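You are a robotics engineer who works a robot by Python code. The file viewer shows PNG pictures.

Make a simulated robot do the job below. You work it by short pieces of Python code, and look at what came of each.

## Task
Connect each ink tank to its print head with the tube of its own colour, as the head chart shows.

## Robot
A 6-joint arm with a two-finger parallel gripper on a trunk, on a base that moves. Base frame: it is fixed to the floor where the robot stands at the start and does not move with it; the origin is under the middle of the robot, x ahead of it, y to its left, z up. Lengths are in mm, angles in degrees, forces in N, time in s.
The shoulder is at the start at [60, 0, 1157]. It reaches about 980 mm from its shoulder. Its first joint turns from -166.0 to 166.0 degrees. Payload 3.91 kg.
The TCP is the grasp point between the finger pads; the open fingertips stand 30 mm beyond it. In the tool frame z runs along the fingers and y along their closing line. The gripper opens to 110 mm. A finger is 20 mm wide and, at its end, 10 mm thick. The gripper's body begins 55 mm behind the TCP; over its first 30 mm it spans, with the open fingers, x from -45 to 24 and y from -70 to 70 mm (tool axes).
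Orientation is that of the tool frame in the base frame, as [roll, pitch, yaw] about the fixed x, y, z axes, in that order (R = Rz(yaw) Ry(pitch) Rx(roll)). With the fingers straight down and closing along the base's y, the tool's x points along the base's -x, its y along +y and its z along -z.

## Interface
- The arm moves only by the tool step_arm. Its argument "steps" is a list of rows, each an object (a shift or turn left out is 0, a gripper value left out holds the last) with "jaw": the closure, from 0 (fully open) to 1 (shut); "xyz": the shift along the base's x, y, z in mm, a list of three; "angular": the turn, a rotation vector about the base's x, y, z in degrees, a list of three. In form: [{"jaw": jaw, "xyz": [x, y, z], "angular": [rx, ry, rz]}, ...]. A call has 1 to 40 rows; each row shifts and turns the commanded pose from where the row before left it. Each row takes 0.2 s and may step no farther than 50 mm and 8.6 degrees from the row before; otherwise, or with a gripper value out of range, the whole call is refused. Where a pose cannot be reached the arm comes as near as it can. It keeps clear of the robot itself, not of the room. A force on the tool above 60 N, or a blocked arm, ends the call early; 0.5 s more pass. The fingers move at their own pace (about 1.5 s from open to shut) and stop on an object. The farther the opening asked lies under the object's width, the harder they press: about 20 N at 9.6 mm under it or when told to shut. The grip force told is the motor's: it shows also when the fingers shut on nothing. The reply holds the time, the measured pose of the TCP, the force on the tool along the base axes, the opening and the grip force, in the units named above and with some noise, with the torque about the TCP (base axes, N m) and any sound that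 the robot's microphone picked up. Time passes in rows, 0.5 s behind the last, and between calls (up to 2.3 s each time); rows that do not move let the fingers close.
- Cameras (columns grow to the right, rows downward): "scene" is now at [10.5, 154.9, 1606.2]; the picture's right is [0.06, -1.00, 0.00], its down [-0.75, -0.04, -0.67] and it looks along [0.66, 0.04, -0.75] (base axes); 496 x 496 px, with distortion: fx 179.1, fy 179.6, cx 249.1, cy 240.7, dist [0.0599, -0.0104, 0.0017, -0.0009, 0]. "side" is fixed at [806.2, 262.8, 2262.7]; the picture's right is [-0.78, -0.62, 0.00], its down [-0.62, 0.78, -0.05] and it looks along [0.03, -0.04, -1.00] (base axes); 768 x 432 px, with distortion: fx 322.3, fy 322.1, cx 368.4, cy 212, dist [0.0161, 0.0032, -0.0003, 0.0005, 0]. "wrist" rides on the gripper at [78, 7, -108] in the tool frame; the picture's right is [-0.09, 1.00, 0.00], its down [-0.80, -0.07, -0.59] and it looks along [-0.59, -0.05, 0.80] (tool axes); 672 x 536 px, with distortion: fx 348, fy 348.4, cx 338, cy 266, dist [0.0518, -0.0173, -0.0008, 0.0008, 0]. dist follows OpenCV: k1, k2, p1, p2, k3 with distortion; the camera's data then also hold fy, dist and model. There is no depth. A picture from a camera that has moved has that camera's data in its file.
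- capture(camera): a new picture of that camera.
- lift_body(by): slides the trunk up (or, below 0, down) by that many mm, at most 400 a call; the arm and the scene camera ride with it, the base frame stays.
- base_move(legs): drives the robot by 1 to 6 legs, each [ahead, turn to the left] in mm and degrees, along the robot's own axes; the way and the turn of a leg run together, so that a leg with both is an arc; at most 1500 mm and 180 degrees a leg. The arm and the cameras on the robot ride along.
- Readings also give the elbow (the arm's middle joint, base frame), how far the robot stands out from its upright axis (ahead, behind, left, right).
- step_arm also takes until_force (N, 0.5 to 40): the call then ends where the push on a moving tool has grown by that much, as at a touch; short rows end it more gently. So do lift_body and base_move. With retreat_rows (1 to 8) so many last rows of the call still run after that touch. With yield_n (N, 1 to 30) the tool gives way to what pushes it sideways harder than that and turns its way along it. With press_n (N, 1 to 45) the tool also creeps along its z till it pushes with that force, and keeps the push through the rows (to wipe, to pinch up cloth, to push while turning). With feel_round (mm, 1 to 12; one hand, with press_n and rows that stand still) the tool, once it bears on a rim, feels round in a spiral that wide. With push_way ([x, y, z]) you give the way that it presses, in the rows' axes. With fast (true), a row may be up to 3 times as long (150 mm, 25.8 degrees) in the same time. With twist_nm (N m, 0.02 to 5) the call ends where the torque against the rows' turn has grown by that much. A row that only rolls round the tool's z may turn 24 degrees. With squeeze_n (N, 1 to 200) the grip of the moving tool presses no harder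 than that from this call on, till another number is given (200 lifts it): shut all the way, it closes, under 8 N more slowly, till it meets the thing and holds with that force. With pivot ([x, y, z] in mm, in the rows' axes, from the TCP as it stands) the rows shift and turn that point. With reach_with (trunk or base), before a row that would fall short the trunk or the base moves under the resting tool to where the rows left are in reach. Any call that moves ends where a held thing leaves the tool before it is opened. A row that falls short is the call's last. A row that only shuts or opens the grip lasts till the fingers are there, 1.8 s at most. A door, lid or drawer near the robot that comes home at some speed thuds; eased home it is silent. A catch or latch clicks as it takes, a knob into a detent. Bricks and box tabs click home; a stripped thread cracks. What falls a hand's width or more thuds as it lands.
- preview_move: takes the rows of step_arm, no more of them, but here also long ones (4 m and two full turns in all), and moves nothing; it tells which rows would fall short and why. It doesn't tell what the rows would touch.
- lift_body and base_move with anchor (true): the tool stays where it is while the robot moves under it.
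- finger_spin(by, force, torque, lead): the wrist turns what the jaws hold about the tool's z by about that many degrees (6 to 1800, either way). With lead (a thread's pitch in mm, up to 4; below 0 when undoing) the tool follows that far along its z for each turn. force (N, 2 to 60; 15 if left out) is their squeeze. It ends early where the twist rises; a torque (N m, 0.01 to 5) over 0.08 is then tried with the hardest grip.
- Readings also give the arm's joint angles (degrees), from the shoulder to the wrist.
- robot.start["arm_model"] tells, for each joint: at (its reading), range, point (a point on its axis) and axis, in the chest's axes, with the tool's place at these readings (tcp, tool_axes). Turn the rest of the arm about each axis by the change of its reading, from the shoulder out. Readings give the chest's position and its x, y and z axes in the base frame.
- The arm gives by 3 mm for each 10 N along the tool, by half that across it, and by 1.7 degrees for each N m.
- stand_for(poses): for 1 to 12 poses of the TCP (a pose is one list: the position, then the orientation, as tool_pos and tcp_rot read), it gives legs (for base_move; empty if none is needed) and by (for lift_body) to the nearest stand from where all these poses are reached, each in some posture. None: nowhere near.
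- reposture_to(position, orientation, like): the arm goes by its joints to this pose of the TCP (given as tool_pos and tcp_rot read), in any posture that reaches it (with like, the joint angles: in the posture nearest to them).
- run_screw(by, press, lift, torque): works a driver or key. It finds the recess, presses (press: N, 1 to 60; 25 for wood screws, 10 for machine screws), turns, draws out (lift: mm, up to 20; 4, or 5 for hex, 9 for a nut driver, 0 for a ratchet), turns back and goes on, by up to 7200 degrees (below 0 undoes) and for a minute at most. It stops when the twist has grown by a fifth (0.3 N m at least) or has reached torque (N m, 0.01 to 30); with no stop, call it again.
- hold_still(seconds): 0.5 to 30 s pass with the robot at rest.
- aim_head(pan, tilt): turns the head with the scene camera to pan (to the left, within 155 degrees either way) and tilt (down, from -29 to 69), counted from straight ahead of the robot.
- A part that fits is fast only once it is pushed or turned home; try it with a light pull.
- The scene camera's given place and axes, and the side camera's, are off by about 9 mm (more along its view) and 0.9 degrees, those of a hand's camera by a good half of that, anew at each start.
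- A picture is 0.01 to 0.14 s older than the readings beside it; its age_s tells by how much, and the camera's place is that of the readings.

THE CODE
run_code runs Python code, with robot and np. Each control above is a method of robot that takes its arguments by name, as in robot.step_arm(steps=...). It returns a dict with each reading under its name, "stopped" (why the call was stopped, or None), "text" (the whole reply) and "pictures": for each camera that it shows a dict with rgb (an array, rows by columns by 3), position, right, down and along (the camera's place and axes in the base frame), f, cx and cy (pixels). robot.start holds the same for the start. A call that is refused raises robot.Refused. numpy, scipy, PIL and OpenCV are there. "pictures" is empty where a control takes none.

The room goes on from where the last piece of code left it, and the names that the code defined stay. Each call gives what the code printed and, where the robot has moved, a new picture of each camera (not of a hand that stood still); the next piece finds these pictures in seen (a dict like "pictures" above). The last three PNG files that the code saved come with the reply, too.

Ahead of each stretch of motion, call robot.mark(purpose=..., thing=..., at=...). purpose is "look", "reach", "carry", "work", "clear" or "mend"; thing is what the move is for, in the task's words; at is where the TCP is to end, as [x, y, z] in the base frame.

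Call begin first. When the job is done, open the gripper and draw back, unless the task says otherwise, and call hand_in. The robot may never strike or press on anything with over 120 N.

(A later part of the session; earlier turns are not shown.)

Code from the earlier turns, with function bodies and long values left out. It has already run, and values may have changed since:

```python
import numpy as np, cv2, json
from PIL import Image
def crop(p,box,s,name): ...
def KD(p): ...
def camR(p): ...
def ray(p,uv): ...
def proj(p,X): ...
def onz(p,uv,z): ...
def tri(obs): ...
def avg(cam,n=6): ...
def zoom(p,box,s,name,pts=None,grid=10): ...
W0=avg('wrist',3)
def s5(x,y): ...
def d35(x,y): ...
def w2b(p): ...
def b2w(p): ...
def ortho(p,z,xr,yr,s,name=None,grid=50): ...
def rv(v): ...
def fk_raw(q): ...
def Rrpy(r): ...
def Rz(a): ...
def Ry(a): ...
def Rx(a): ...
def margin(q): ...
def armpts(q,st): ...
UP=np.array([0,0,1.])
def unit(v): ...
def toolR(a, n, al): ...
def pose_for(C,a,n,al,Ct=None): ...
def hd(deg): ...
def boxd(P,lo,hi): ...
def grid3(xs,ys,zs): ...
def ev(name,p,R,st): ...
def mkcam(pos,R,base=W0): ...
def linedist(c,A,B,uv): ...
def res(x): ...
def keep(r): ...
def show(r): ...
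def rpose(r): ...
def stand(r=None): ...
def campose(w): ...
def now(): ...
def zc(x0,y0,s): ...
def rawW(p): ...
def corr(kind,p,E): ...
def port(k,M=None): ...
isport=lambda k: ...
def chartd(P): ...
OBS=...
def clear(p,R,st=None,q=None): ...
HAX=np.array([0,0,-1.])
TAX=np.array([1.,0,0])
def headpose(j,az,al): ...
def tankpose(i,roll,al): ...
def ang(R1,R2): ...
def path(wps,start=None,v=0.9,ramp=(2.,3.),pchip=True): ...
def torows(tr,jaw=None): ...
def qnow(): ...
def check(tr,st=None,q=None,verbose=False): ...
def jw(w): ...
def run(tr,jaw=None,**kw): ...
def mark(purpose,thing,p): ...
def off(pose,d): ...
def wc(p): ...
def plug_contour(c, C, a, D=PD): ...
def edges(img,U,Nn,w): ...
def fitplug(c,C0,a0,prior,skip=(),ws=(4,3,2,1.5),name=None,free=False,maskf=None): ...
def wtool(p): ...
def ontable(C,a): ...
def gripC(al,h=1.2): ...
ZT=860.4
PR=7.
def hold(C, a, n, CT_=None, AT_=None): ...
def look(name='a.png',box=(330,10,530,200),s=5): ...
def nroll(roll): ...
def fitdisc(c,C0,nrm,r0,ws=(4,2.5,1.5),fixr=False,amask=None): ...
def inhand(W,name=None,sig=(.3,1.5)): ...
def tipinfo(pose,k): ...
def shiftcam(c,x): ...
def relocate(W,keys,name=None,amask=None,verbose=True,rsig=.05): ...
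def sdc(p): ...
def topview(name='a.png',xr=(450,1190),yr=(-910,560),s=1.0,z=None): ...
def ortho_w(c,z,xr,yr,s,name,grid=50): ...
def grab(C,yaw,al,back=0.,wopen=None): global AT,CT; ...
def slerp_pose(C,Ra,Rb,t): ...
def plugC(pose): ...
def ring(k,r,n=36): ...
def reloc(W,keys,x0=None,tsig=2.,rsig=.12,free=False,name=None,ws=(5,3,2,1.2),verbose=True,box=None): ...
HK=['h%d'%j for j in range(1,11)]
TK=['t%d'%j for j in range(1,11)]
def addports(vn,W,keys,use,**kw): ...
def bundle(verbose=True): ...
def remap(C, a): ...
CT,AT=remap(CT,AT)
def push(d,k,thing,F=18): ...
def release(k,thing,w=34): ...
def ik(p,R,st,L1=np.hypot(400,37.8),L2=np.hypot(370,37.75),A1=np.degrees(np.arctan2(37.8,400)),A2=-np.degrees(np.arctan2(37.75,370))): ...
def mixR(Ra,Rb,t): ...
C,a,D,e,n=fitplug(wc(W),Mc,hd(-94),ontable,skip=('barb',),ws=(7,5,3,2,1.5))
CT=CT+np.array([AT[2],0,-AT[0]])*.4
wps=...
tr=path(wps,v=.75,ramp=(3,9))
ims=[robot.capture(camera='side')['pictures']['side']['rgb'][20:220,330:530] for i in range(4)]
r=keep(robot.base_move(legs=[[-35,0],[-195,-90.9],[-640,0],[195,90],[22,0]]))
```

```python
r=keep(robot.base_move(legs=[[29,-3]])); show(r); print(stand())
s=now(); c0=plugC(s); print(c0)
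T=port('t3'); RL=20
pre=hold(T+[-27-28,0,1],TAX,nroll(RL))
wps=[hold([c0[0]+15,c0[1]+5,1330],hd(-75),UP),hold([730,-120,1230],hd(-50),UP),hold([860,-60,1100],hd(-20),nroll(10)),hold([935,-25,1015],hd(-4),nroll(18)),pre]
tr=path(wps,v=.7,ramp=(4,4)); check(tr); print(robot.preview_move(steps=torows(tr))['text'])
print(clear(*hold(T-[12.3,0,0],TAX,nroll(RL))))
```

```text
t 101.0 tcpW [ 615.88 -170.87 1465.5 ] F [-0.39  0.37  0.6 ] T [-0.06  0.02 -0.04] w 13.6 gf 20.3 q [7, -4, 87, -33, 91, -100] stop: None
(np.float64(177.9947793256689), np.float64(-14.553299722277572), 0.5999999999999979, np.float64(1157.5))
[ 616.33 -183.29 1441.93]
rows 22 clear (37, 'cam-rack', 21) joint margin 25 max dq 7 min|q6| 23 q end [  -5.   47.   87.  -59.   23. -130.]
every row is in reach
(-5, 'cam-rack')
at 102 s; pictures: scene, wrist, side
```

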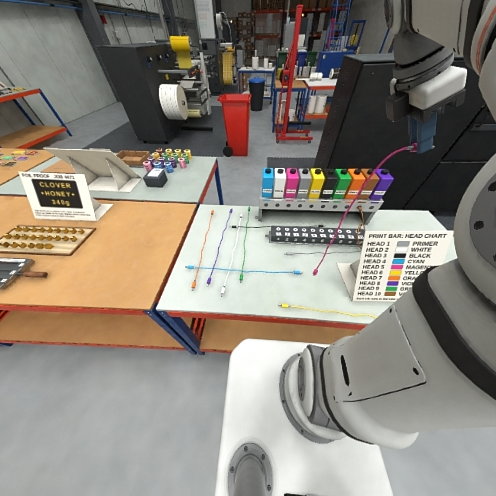

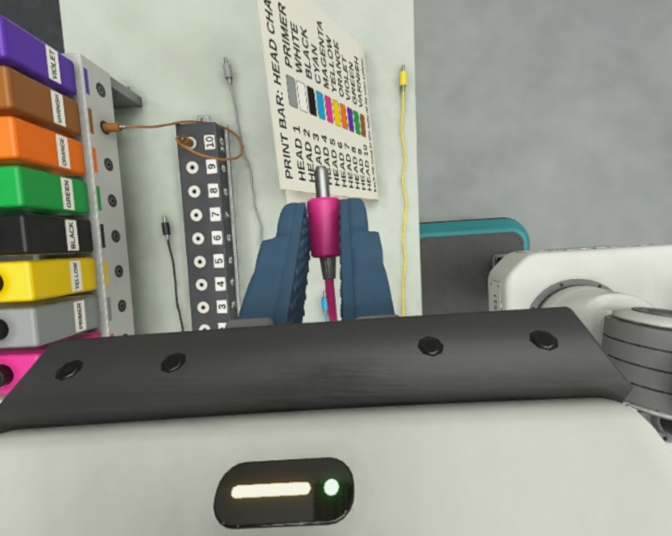

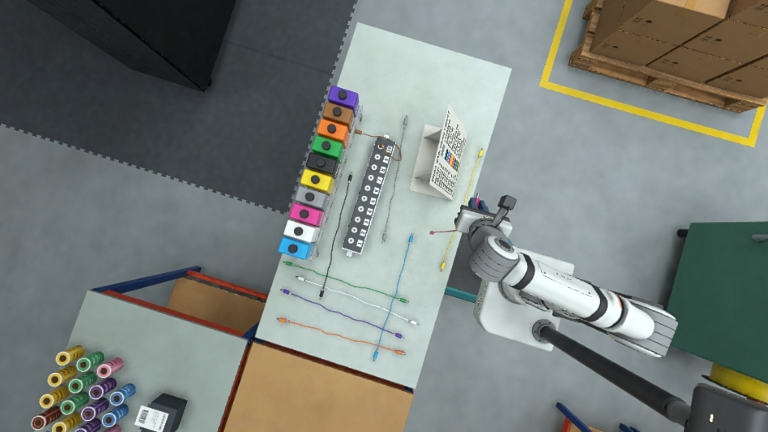

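```python
sd=avg('side',2); c=sdc(sd); p,R=now(); wt=wtool(W0)
def cambox(hw,hh,z0,z1): return wt['position']+grid3([-hw,hw],[-hh,hh],[z0,z1])@camR(wt).T
zoom(sd,(450,180,540,260),10,'a.png',pts=proj(c,p+cambox(14,14,-28,0)@R.T))
# tank faces: lower label corners seen from the seated view and from above
Wn=avg('wrist',2); zoom(Wn,(0,0,140,340),4,'b.png',pts=proj(wc(Wn),[[X,port('t%d'%i)[1]+s*27,z] for X in (1033,) for i in (5,7,9) for s in(-1,1) for z in (1022,1140)]),grid=20)
```

```text
at 102 s; pictures: a.png, b.png
```

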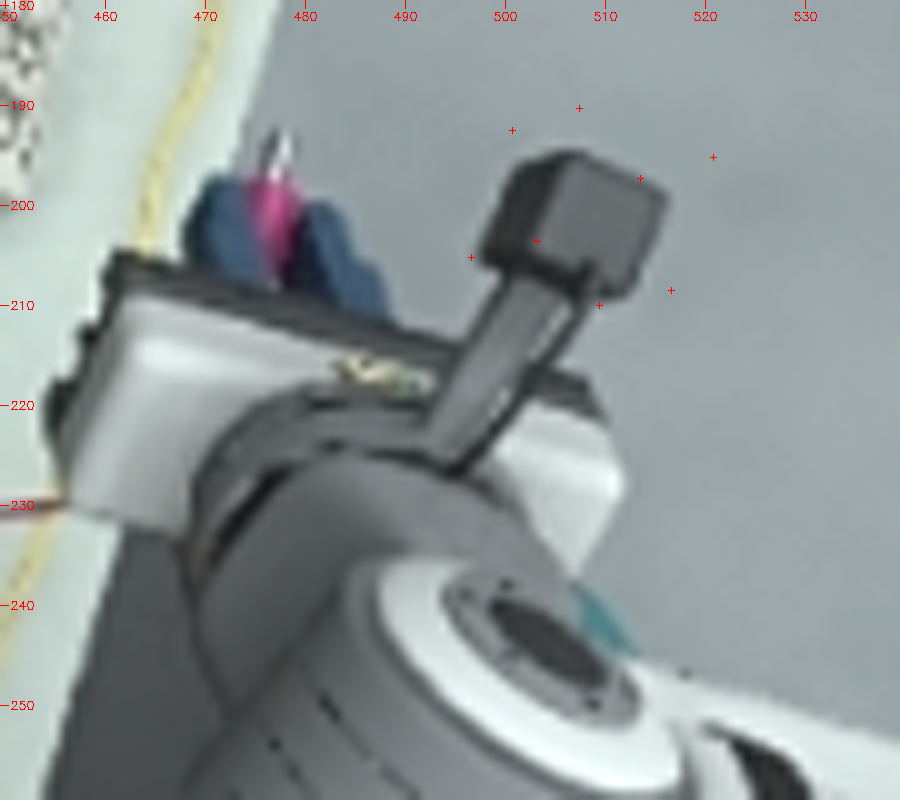

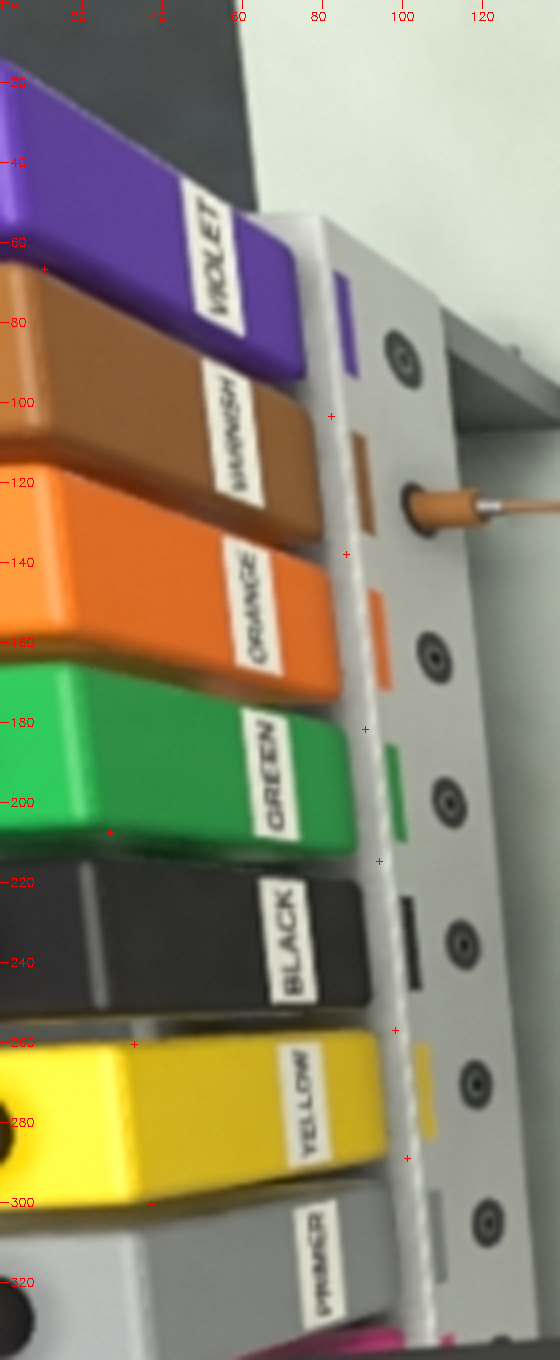

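```python
HC=cambox(14,14,-27,2)
OBS['rack']=lambda P:np.minimum(boxd(P,[1024,-497,857],[1150,145,1030]),boxd(P,[1034,-485,857],[1150,135,1150]))
print(clear(*hold(T-[12.3,0,0],TAX,nroll(RL))))
tr=path(wps,v=.7,ramp=(4,4)); check(tr); r=run(tr)
W=avg('wrist',3); print(CT,AT,inhand(W,name='a.png'))
pose,cc=reloc(W,TK); print(tipinfo(pose,'t3'))
```

```text
(15, 'cam-rack')
rows 22 clear (57, 'cam-rack', 21) joint margin 25 max dq 7 min|q6| 23 q end [  -5.   47.   87.  -59.   23. -130.]
t 106.3 tcpW [ 955.45  -11.96 1012.2 ] F [ 0.04 -0.45  1.  ] T [ 0.01 -0.01 -0.01] w 13.6 gf 19.9 q [-5, 46, 88, -59, 24, -129] stop: None
    joints allow a turn about the tool's z of: [300.0, -40.0]
   miss [-0.74  0.75 -0.49] 0.33 deg
[-2.43  0.11 28.62] [ 0.84 -0.01  0.55] (array([-2.57,  0.18, 28.58]), array([0.83, 0.  , 0.56]), 0.11)
t2:36/36 t3:36/36 t4:36/36 t5:36/36 t6:36/36 
   shift [ 1.62  0.84  0.5  -0.03  0.   -0.11  0.01 -0.01] sd [0.21 0.1  0.13]
(array([-27.15,   1.53,   1.12]), np.float64(0.12730110064708677))
at 107 s; pictures: scene, wrist, side, a.png
```

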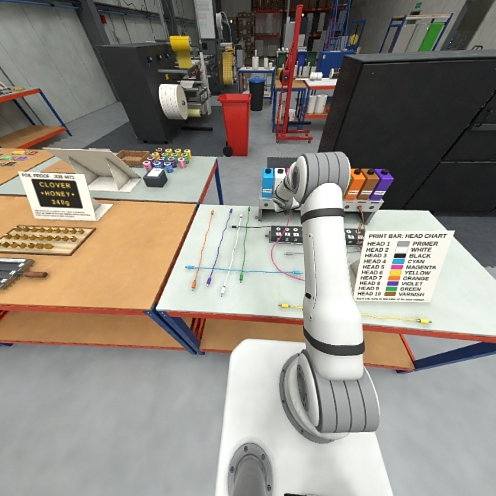

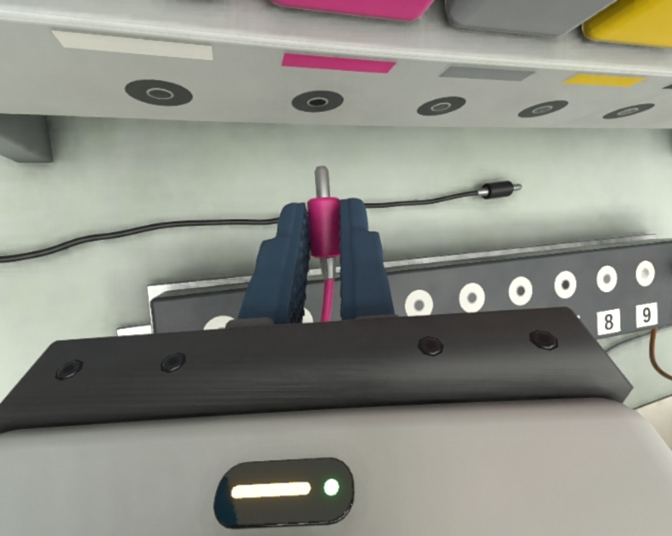

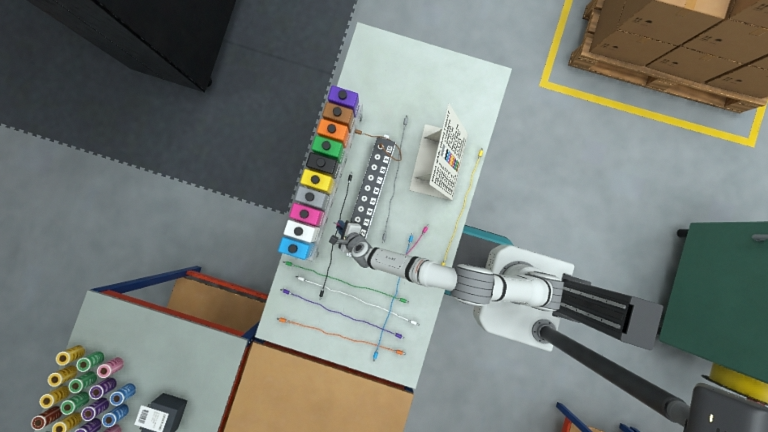

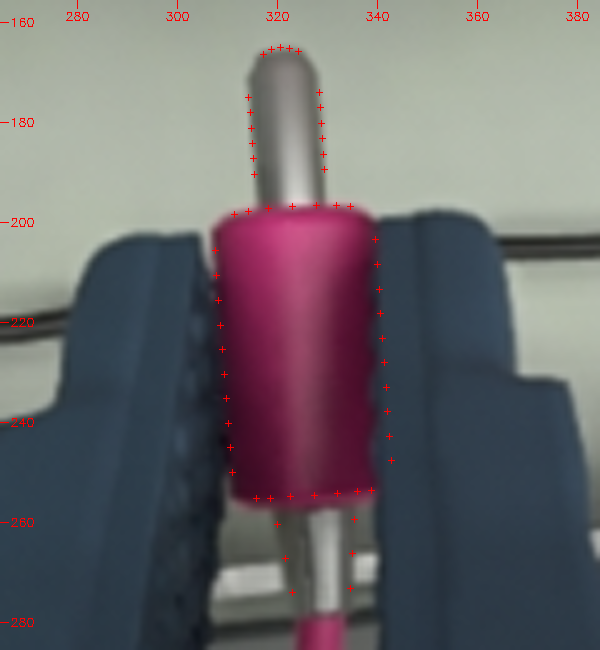

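```python
def measure(k,keys=None,n=3,**kw):
    W=avg('wrist',n); pose,cc=reloc(W,keys or (TK if k[0]=='t' else HK),**kw); d,e=tipinfo(pose,k)
    ih=inhand(W); print('   tip-port',d,'tilt %.1f'%e,'| in hand moved',ih[0]-CT,ih[1]-AT,ih[2]); return d,W,cc
def push(d,k,thing,F=18):
    ax=TAX if k[0]=='t' else HAX; gap=-d@ax; lat=-(d-ax*(d@ax)); s=now()
    mark('work',thing,s[0]+lat+ax*(gap+14.2))
    n0=max(1,int(round((gap-3)/4.5))); a0=max(gap-3,0)
    rows=[{'xyz':w2b(lat/n0+ax*a0/n0).tolist()} for i in range(n0)]
    rows+=[{'xyz':w2b(ax*3).tolist()}]*3+[{'xyz':w2b(ax*2.5).tolist()}]*11
    rows+=[{'xyz':w2b(-ax*3.2).tolist()},{},{}]
    r=keep(robot.step_arm(steps=rows,until_force=F,retreat_rows=3)); show(r)
    return r
d,e=tipinfo(pose,'t3'); s=now(); r=run(path([off(s,-d-TAX*7)],start=s,v=.25,ramp=(1,2)))
d,W,cc=measure('t3')
assert np.abs(d[1:]).max()<3
r=push(d,'t3','magenta tube into its tank')
d,W,cc=measure('t3',['t2','t4','t5','t6']); zoom(W,(260,150,400,280),5,'a.png',grid=20)
SD=topview('b.png',xr=(450,1050),yr=(-400,500),s=1.3)
```

```text
t 107.8 tcpW [ 974.9   -13.79 1008.4 ] F [-0.54 -0.01 -0.6 ] T [ 0.03 -0.03  0.02] w 13.6 gf 20.0 q [-5, 49, 83, -55, 24, -133] stop: None
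    joints allow a turn about the tool's z of: [300.0, -40.0]
   miss [-0.18  0.63 -1.03] 0.09 deg
t2:36/36 t3:36/36 t4:36/36 t5:36/36 t6:36/36 
   shift [ 0.91 -0.21  0.21 -0.07  0.01 -0.08  0.02  0.  ] sd [0.2  0.11 0.12]
   tip-port [-7.88 -0.51 -1.29] tilt 0.1 | in hand moved [-0.1   0.07 -0.04] [-0.    0.01  0.01] 0.09
t 111.4 tcpW [ 997.65  -12.6  1011.1 ] F [ 1.46 -2.6  -0.4 ] T [-0.02  0.05 -0.01] w 13.5 gf 20.0 q [-5, 52, 77, -50, 27, -139] stop: None
    mean force: [2.06, -1.33, -0.44]
    joints allow a turn about the tool's z of: [310.0, -30.0]
    a touch in row 12; it went on from row 16
    heard: snap
t2:36/36 t4:36/36 
   shift [ 1.09  1.04  0.55  0.02  0.   -0.    0.01  0.01] sd [0.24 0.33 0.21]
   tip-port [14.62  0.38  0.51] tilt 0.1 | in hand moved [ 0.55 -1.22  0.4 ] [-0.01 -0.02  0.01] 0.18
at 111 s; pictures: scene, wrist, side, a.png, b.png
```

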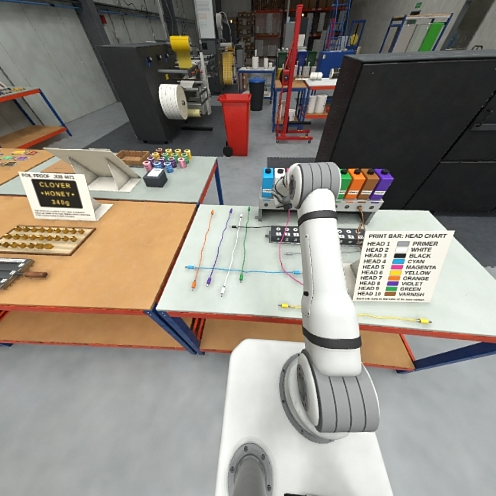

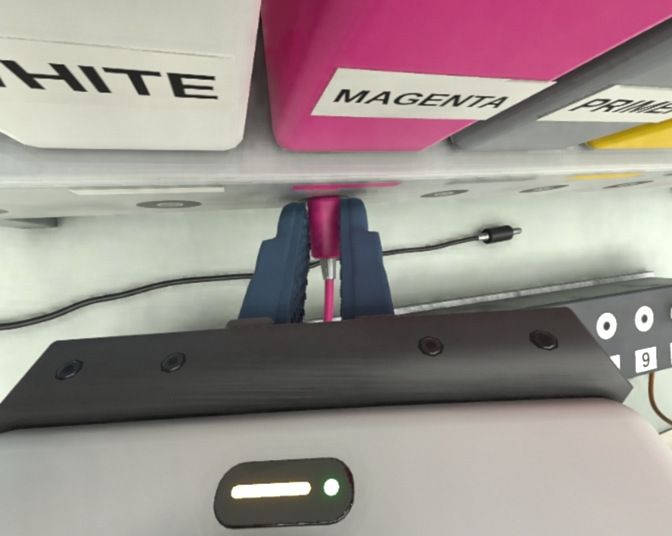

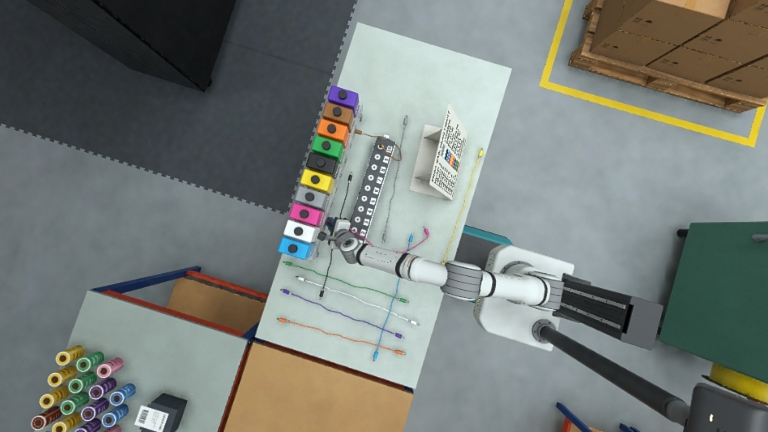

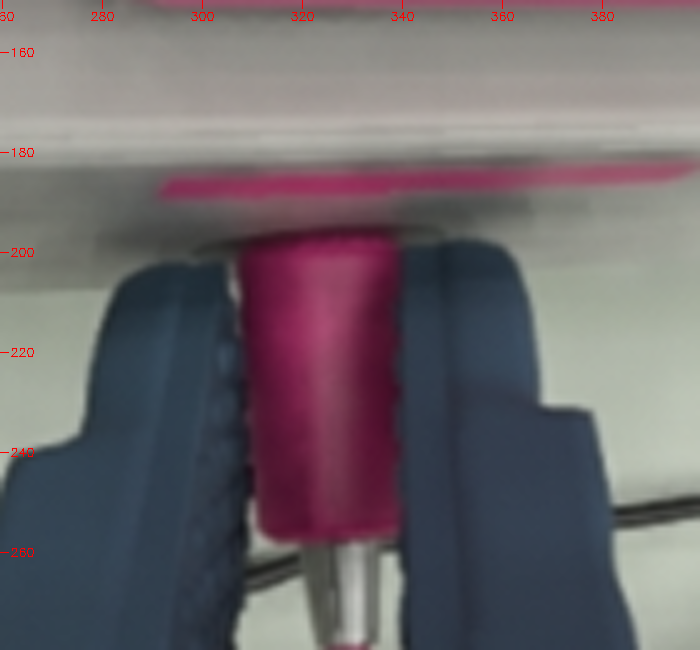

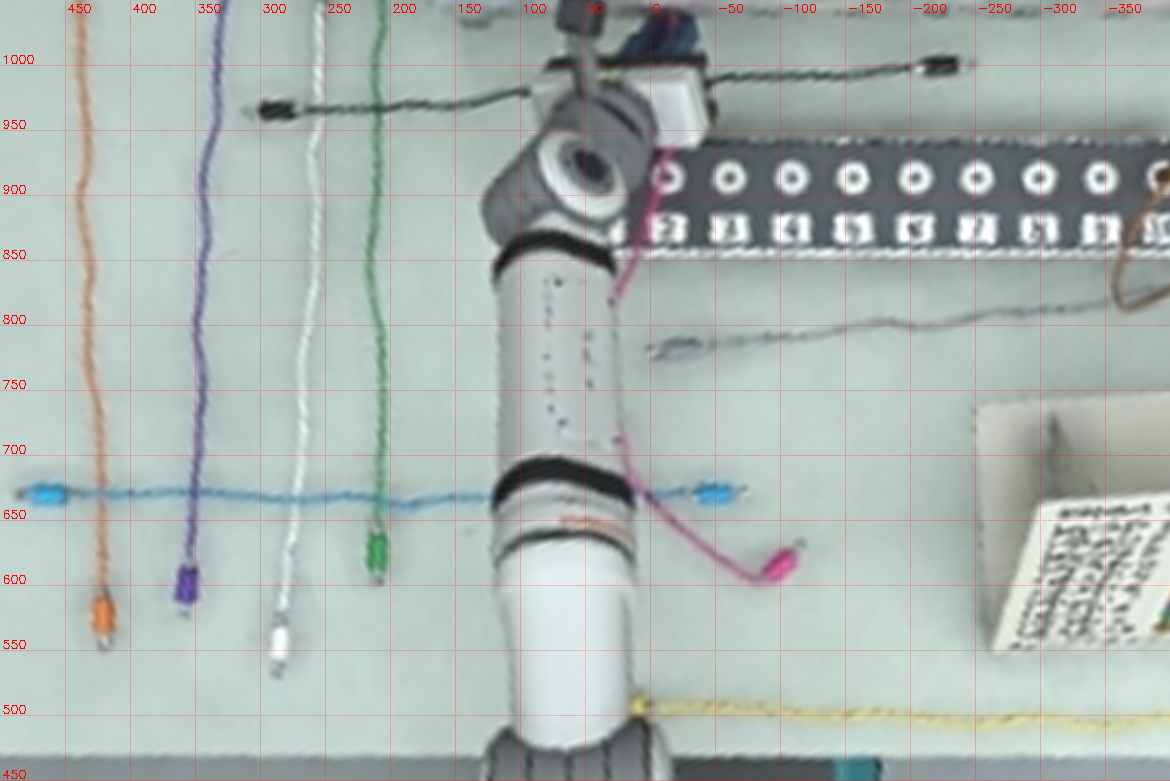

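```python
def gripC(al,h=2.1):
    c,s=np.cos(np.radians(al)),np.sin(np.radians(al))
    a=np.array([s,0,c]); n=np.array([c,0,-s]); sc=8.6-20*s
    return np.array([-10,0,30.])-a*sc+n*(PR-h)
HB0=4.8
st=stand(); Bc=np.array([614,-100,ZT+7])
for al in (45,50):
    for yaw in (-50,-60,-70):
        p,R=pose_for(Bc,hd(yaw),UP,al); ev('%d %d'%(al,yaw),p,R,st)
for az in (-90,-105,-120,-135): ev('h5 %d'%az,*headpose(5,az,48),st)
g=pose_for(Bc,hd(-62),UP,50); hov=off(g,-hd(-62)*10+[0,0,45])
s=now(); z=s[1][:,2]
wps=[(s[0]-z*40+[-10,0,0],s[1]),(np.array([820,-40,1060.]),mixR(s[1],g[1],.4)),(np.array([640,-75,990.]),mixR(s[1],g[1],.92)),hov]
tr=path(wps,start=s,v=.9); q=check(tr); print(robot.preview_move(steps=torows(tr))['text'])
```

```text
45 -50 [([-8, 47, 146, -130, 52, 13], 1), ([-8, 47, 146, 50, -52, -167], 1)] (37, 'body-table')
45 -60 [([-10, 46, 142, -116, 48, 10], 5), ([-10, 46, 142, 64, -48, -170], 2)] (37, 'body-table')
45 -70 [([-12, 46, 138, -102, 46, 5], 9)] (37, 'body-table')
50 -50 [([-5, 44, 146, -132, 46, 11], 1), ([-5, 44, 146, 48, -46, -169], 1)] (45, 'body-table')
50 -60 [([-8, 44, 142, -118, 42, 8], 5)] (45, 'body-table')
50 -70 [([-9, 44, 138, -103, 40, 3], 9)] (45, 'body-table')
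h5 -90 [([26, 76, 41, 42, 89, -126], 26), ([26, 76, 41, -138, -89, 54], 26)] (-1, 'fore-chart')
h5 -105 [([27, 67, 60, 50, 73, -125], 42), ([27, 67, 60, -130, -73, 55], 34)] (14, 'fore-chart')
h5 -120 [([27, 61, 75, 60, 59, -125], 47), ([27, 61, 75, -120, -59, 55], 44)] (9, 'fore-chart')
h5 -135 [([26, 56, 86, 73, 47, -128], 44), ([26, 56, 86, -107, -47, 52], 57)] (-3, 'fore-chart')
rows 14 clear (23, 'cam-rack', 0) joint margin 3 max dq 15 min|q6| 26 q end [ -10.   35.  144. -106.   40.   -2.]
every row is in reach
at 111 s; pictures: scene, wrist, side
```

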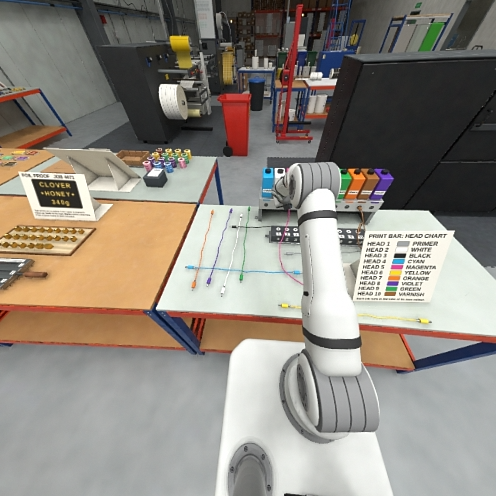

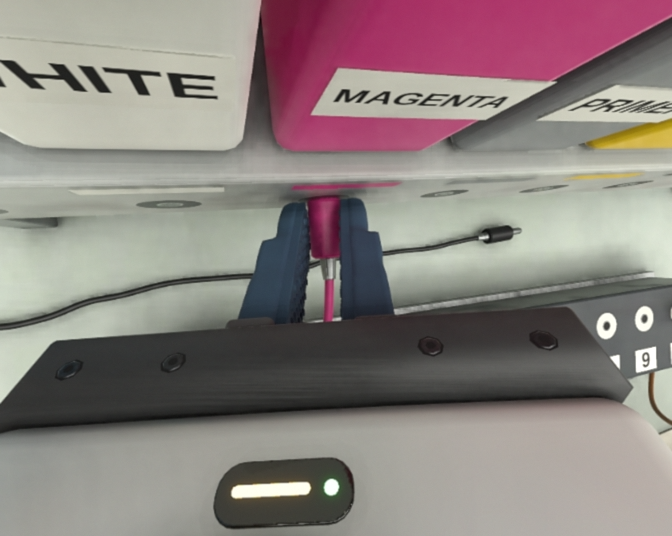

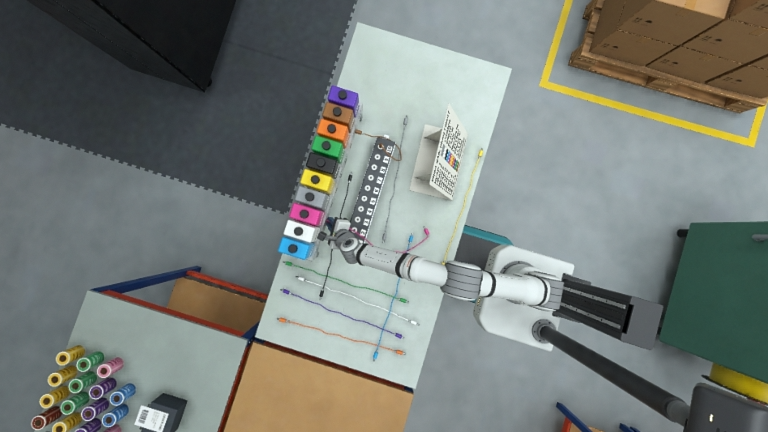

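```python
for az in (-100,-110,-120,180,150): ev('h5 %d'%az,*headpose(5,az,42),st)
g=pose_for(Bc,hd(-65),UP,42); hov=off(g,[4,2,42])
s=now(); z=s[1][:,2]
wps=[(s[0]-z*40+[-10,0,0],s[1]),(np.array([820,-40,1060.]),mixR(s[1],g[1],.4)),(np.array([655,-75,985.]),mixR(s[1],g[1],.92)),hov]
tr=path(wps,start=s,v=.9); q=check(tr)
release('t3','magenta tube')
tr=path(wps,v=.9); mark('reach','magenta tube, loose end',g[0]); r=run(tr,jaw=jw(40))
def findplug(Bc,yaw,name='a.png'):
    W=avg('wrist',2); c=wc(W); best=None
    C,a,D,e,n=fitplug(c,Bc,hd(yaw),ontable,skip=('barb',),ws=(9,7,5,3,2,1.5),name=name)
    print('plug',C,'yaw %.1f'%np.degrees(np.arctan2(a[1],a[0])),'err',e,n); return C,np.degrees(np.arctan2(a[1],a[0])),W
C,yaw,W=findplug(Bc,-45)
```

```text
h5 -100 [([25, 67, 57, 42, 74, -124], 41), ([25, 67, 57, -138, -74, 56], 26)] (28, 'fore-chart')
h5 -110 [([26, 63, 66, 48, 65, -122], 50), ([26, 63, 66, -132, -65, 58], 32)] (28, 'fore-chart')
h5 -120 [([26, 59, 75, 53, 56, -120], 52), ([26, 59, 75, -127, -56, 60], 37)] (24, 'fore-chart')
h5 180 [([16, 47, 104, 139, 15, -151], 21), ([16, 47, 104, -41, -15, 29], 43)] (34, 'fing-bar')
h5 150 [([7, 47, 102, -120, 18, 139], 33), ([7, 47, 102, 60, -18, -41], 45)] (34, 'fing-bar')
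rows 14 clear (23, 'cam-rack', 0) joint margin 6 max dq 18 min|q6| 26 q end [ -13.   40.  141. -103.   48.    2.]
t 115.7 tcpW [610.16 -78.74 929.9 ] F [ 0.29  0.75 -0.7 ] T [-0.    0.02 -0.01] w 39.6 gf 0.0 q [-13, 40, 141, -103, 48, 3] stop: None
    joints allow a turn about the tool's z of: [170.0, -170.0]
   miss [ 1.85  1.61 -1.99] 0.41 deg
plug [ 615.98 -100.58  867.4 ] yaw -47.1 err 0.09 48
at 116 s; pictures: scene, wrist, side, a.png
```

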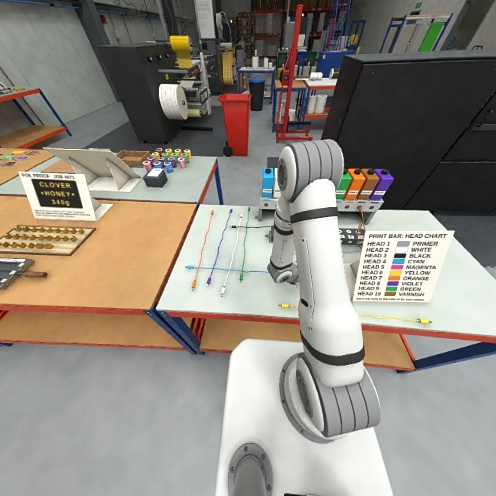

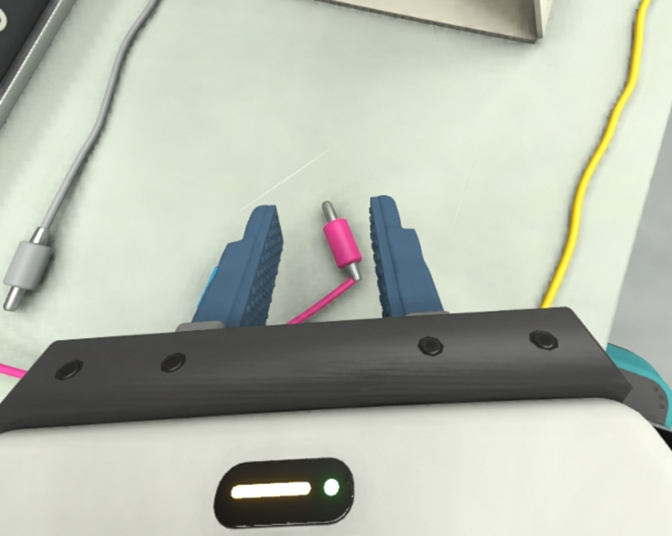

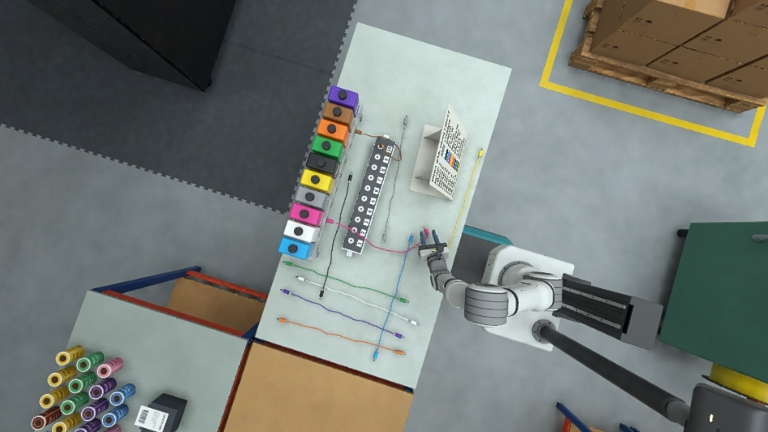

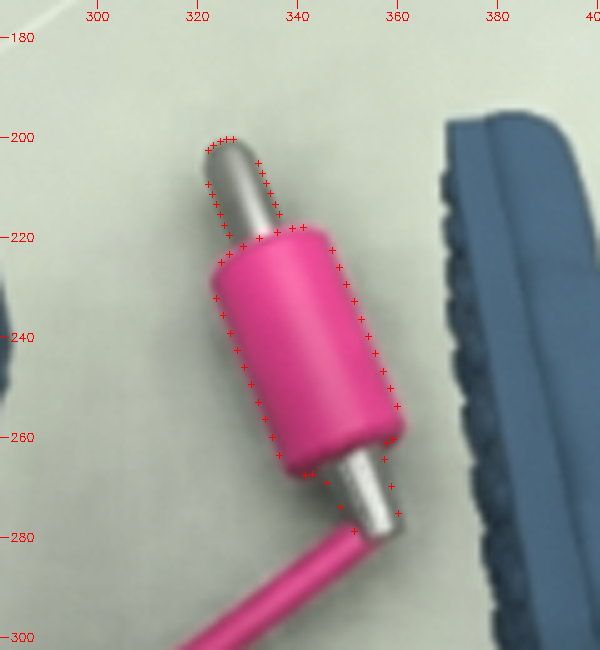

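```python
ev('pick',*pose_for(C,hd(-58),UP,42),stand())
W=grab(C,-59,42)
```

```text
pick [([-11, 48, 142, -118, 52, 12], 5), ([-11, 48, 142, 62, -52, -168], 4)] (33, 'body-table')
t 120.5 tcpW [603.95 -85.66 887.3 ] F [-0.11 -0.28  1.  ] T [-0.02 -0.   -0.03] w 13.8 gf 20.0 q [-11, 48, 142, -117, 52, 12] stop: None
    joints allow a turn about the tool's z of: [160.0, -180.0]
    a touch in row 16; it went on from row 17
corner z 861.8 CT [-3.5   0.12 30.01] AT [0.67 0.01 0.74] e 0.15 24 front gap 3.2
at 121 s; pictures: scene, wrist, side, a.png
```

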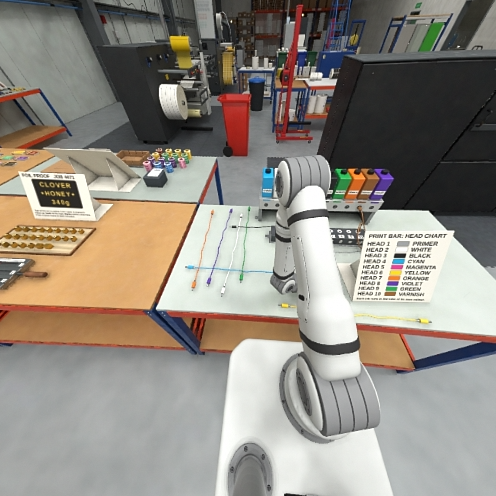

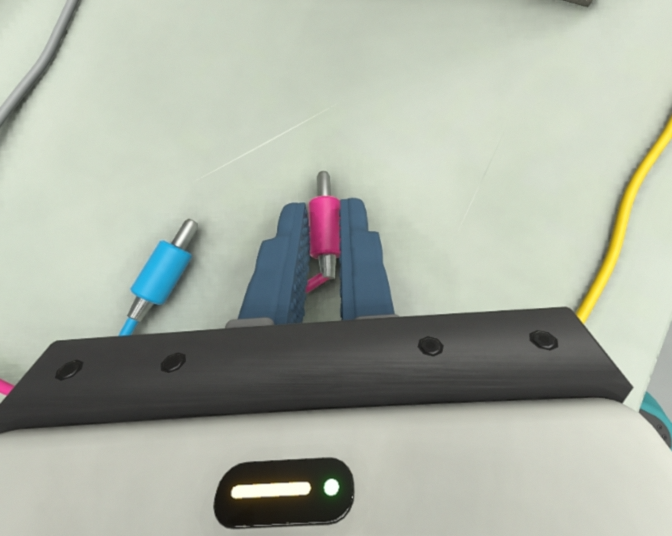

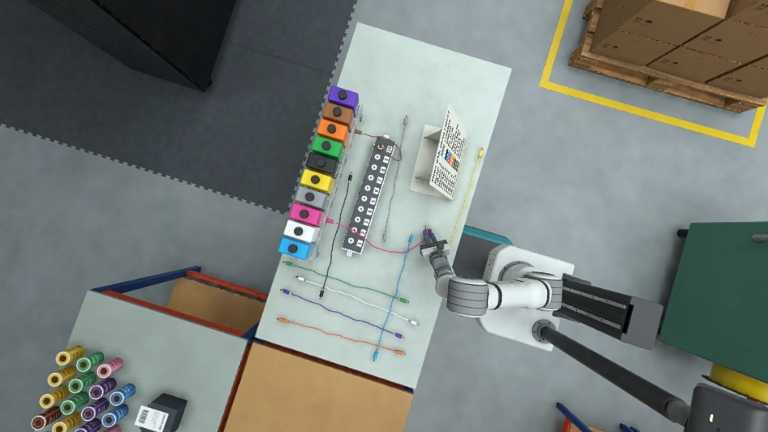

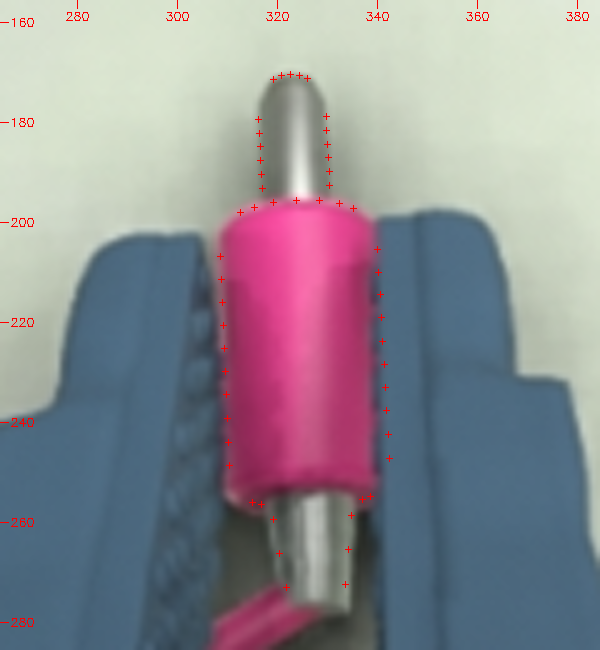

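```python
H=port('h5'); s=now(); AZ=-108; fin=hold(H+[0,0,27+12],HAX,hd(AZ)); c0=plugC(s)
wps=[slerp_pose(c0+[35,-5,60],s[1],fin[1],.08),slerp_pose([790,-125,1010],s[1],fin[1],.45),slerp_pose([895,-148,1005],s[1],fin[1],.88),fin]
tr=path(wps,v=.85,ramp=(2,4)); q=check(tr); assert q is not None
```

```text
rows 18 clear (43, 'body-table', 0) joint margin 5 max dq 24 min|q6| 24 q end [  26.   62.   65.   46.   68. -121.]
at 121 s; pictures: none, as the robot has not moved
```

```python
mark('carry','magenta tube to head 5',hold(H+[0,0,12.3],HAX,hd(AZ))[0])
r=run(tr); d,W,cc=measure('h5'); zoom(W,(240,80,420,290),4,'a.png',pts=proj(cc,[port('h5')]),grid=20)
```

```text
t 124.5 tcpW [ 904.54 -176.14  969.5 ] F [-0.23 -0.88  0.5 ] T [-0.01  0.01 -0.01] w 13.8 gf 19.6 q [26, 61, 66, 46, 68, -122] stop: None
    joints allow a turn about the tool's z of: [290.0, -50.0]
   miss [ 0.32 -2.26 -2.53] 0.39 deg
h1:36/36 h2:25/28 h3:10/12 h4:34/36 h5:36/36 h6:36/36 h7:10/10 
   shift [-0.24 -1.07 -0.51  0.04  0.06  0.12  0.08  0.  ] sd [0.16 0.06 0.16]
   tip-port [-0.34 -3.19  8.97] tilt 0.2 | in hand moved [0.27 0.05 0.18] [ 0.06 -0.   -0.06] 0.23
at 125 s; pictures: scene, wrist, side, a.png
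```

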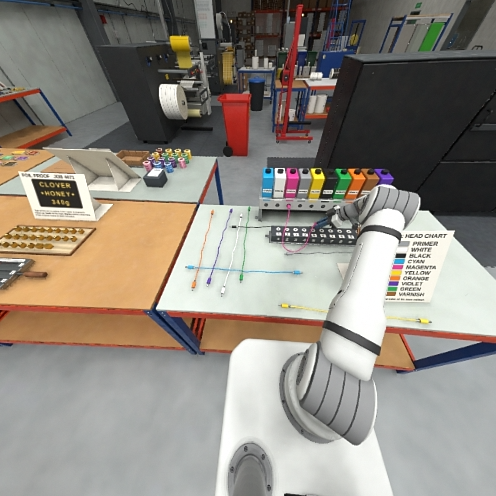

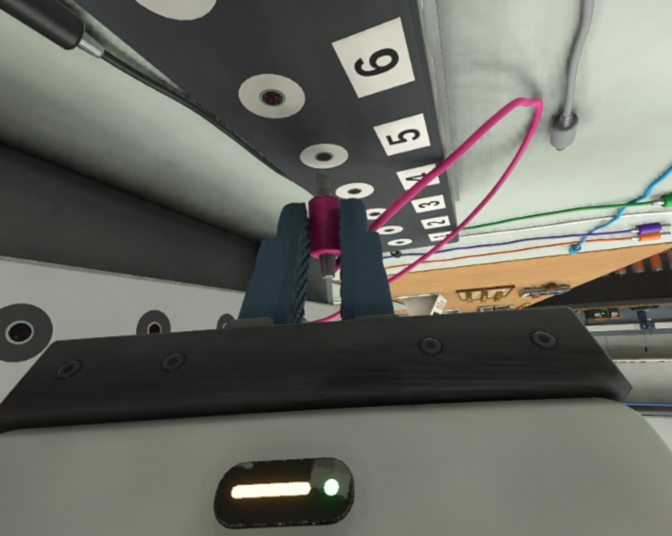

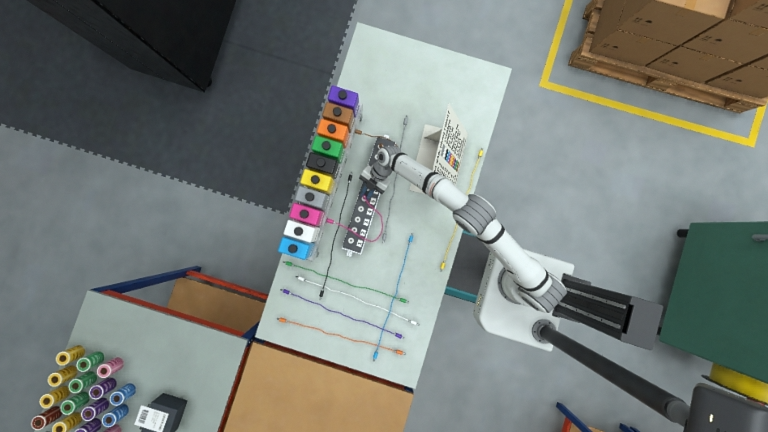

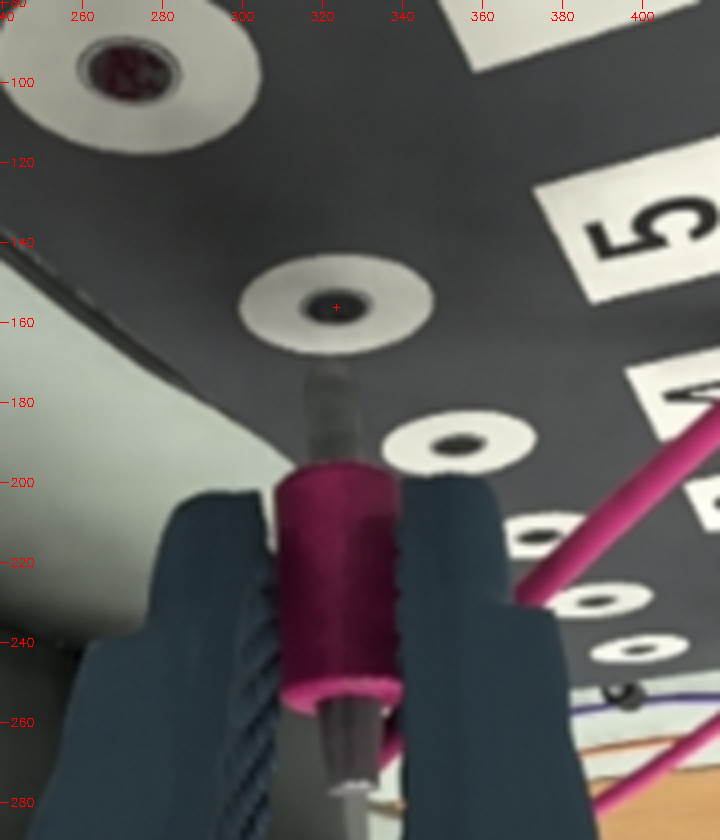

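```python
Wm=avg('wrist',6)
def enh(W,box=(300,160,352,290),s=8,gam=.6):
    x0,y0,x1,y1=box; im=(W['rgb'][y0:y1,x0:x1]/255.)**gam
    lo,hi=np.percentile(im,1),np.percentile(im,97); im=np.clip((im-lo)/(hi-lo),0,1)
    im=cv2.resize((im*255).astype(np.uint8),None,fx=s,fy=s,interpolation=cv2.INTER_CUBIC)
    c=wtool(W); P,N,L=plug_contour(c,CT,AT)
    for u,v in proj(c,P): cv2.circle(im,(int((u-x0+.5)*s),int((v-y0+.5)*s)),1,(0,255,0),-1)
    return im
Image.fromarray(enh(Wm)).save('a.png')
zoom(Wm,(290,60,600,330),4,'b.png',grid=20)
```

```text
at 125 s; pictures: a.png, b.png
```

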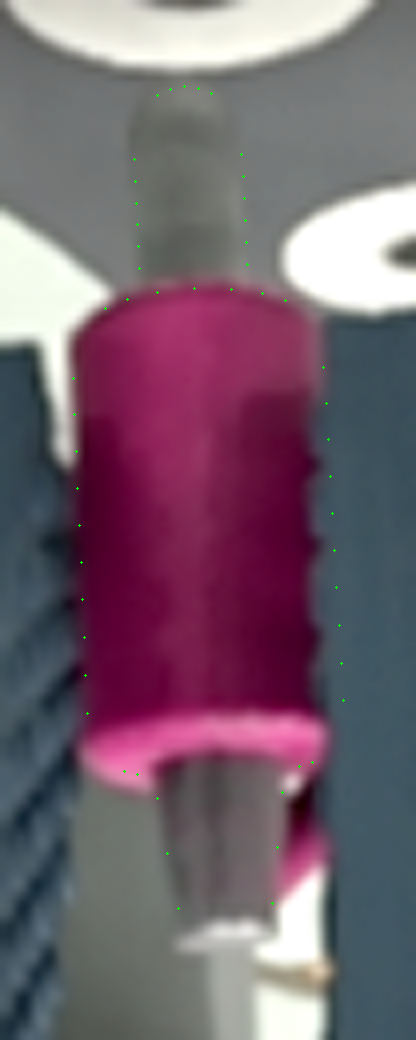

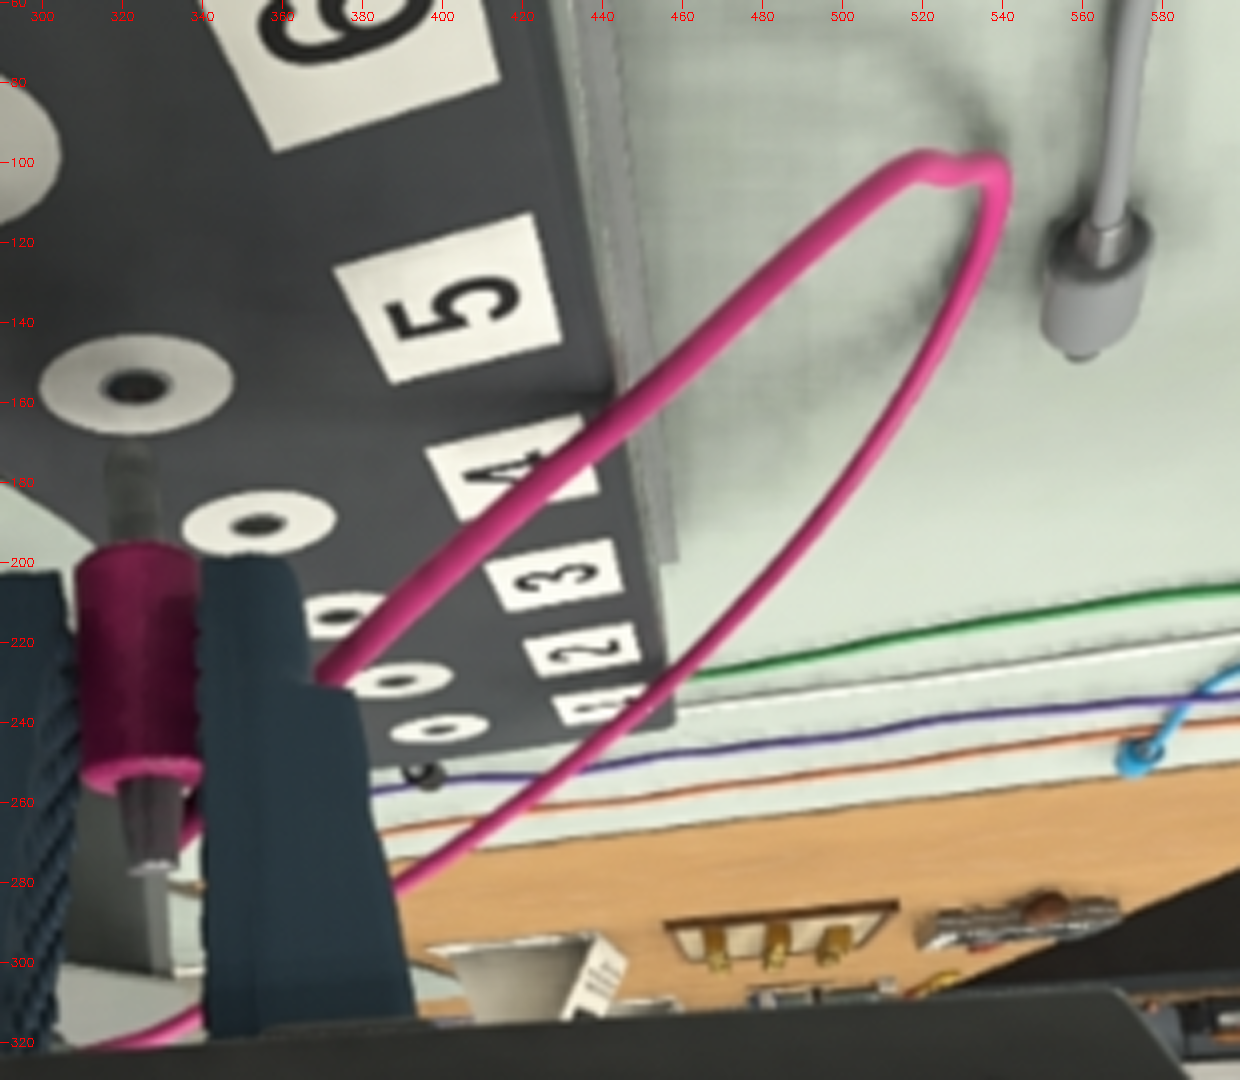

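```python
r=push(d,'h5','magenta tube into head 5')
d,W,cc=measure('h5',['h6','h7','h4','h3','h2','h1']); zoom(W,(240,130,420,300),4,'a.png',grid=20)
SD=topview('b.png',xr=(450,1050),yr=(-550,500),s=1.3)
```

```text
t 128.4 tcpW [ 904.32 -171.98  946.6 ] F [-2.82 -1.48 -3.3 ] T [-0.1   0.08  0.05] w 13.7 gf 19.3 q [25, 63, 66, 47, 66, -122] stop: None
    mean force: [-1.74, -2.78, -3.16]
    joints allow a turn about the tool's z of: [290.0, -50.0]
    a touch in row 13; it went on from row 16
    heard: snap
h6:36/36 h7:36/36 h4:10/11 h2:28/28 
   shift [-1.04 -0.84 -0.21  0.06  0.08  0.15  0.08  0.02] sd [0.12 0.04 0.12]
   tip-port [ -0.23  -0.15 -15.05] tilt 0.5 | in hand moved [-0.62  0.06 -0.66] [-0.    0.03  0.  ] 0.12
at 128 s; pictures: scene, wrist, side, a.png, b.png
```

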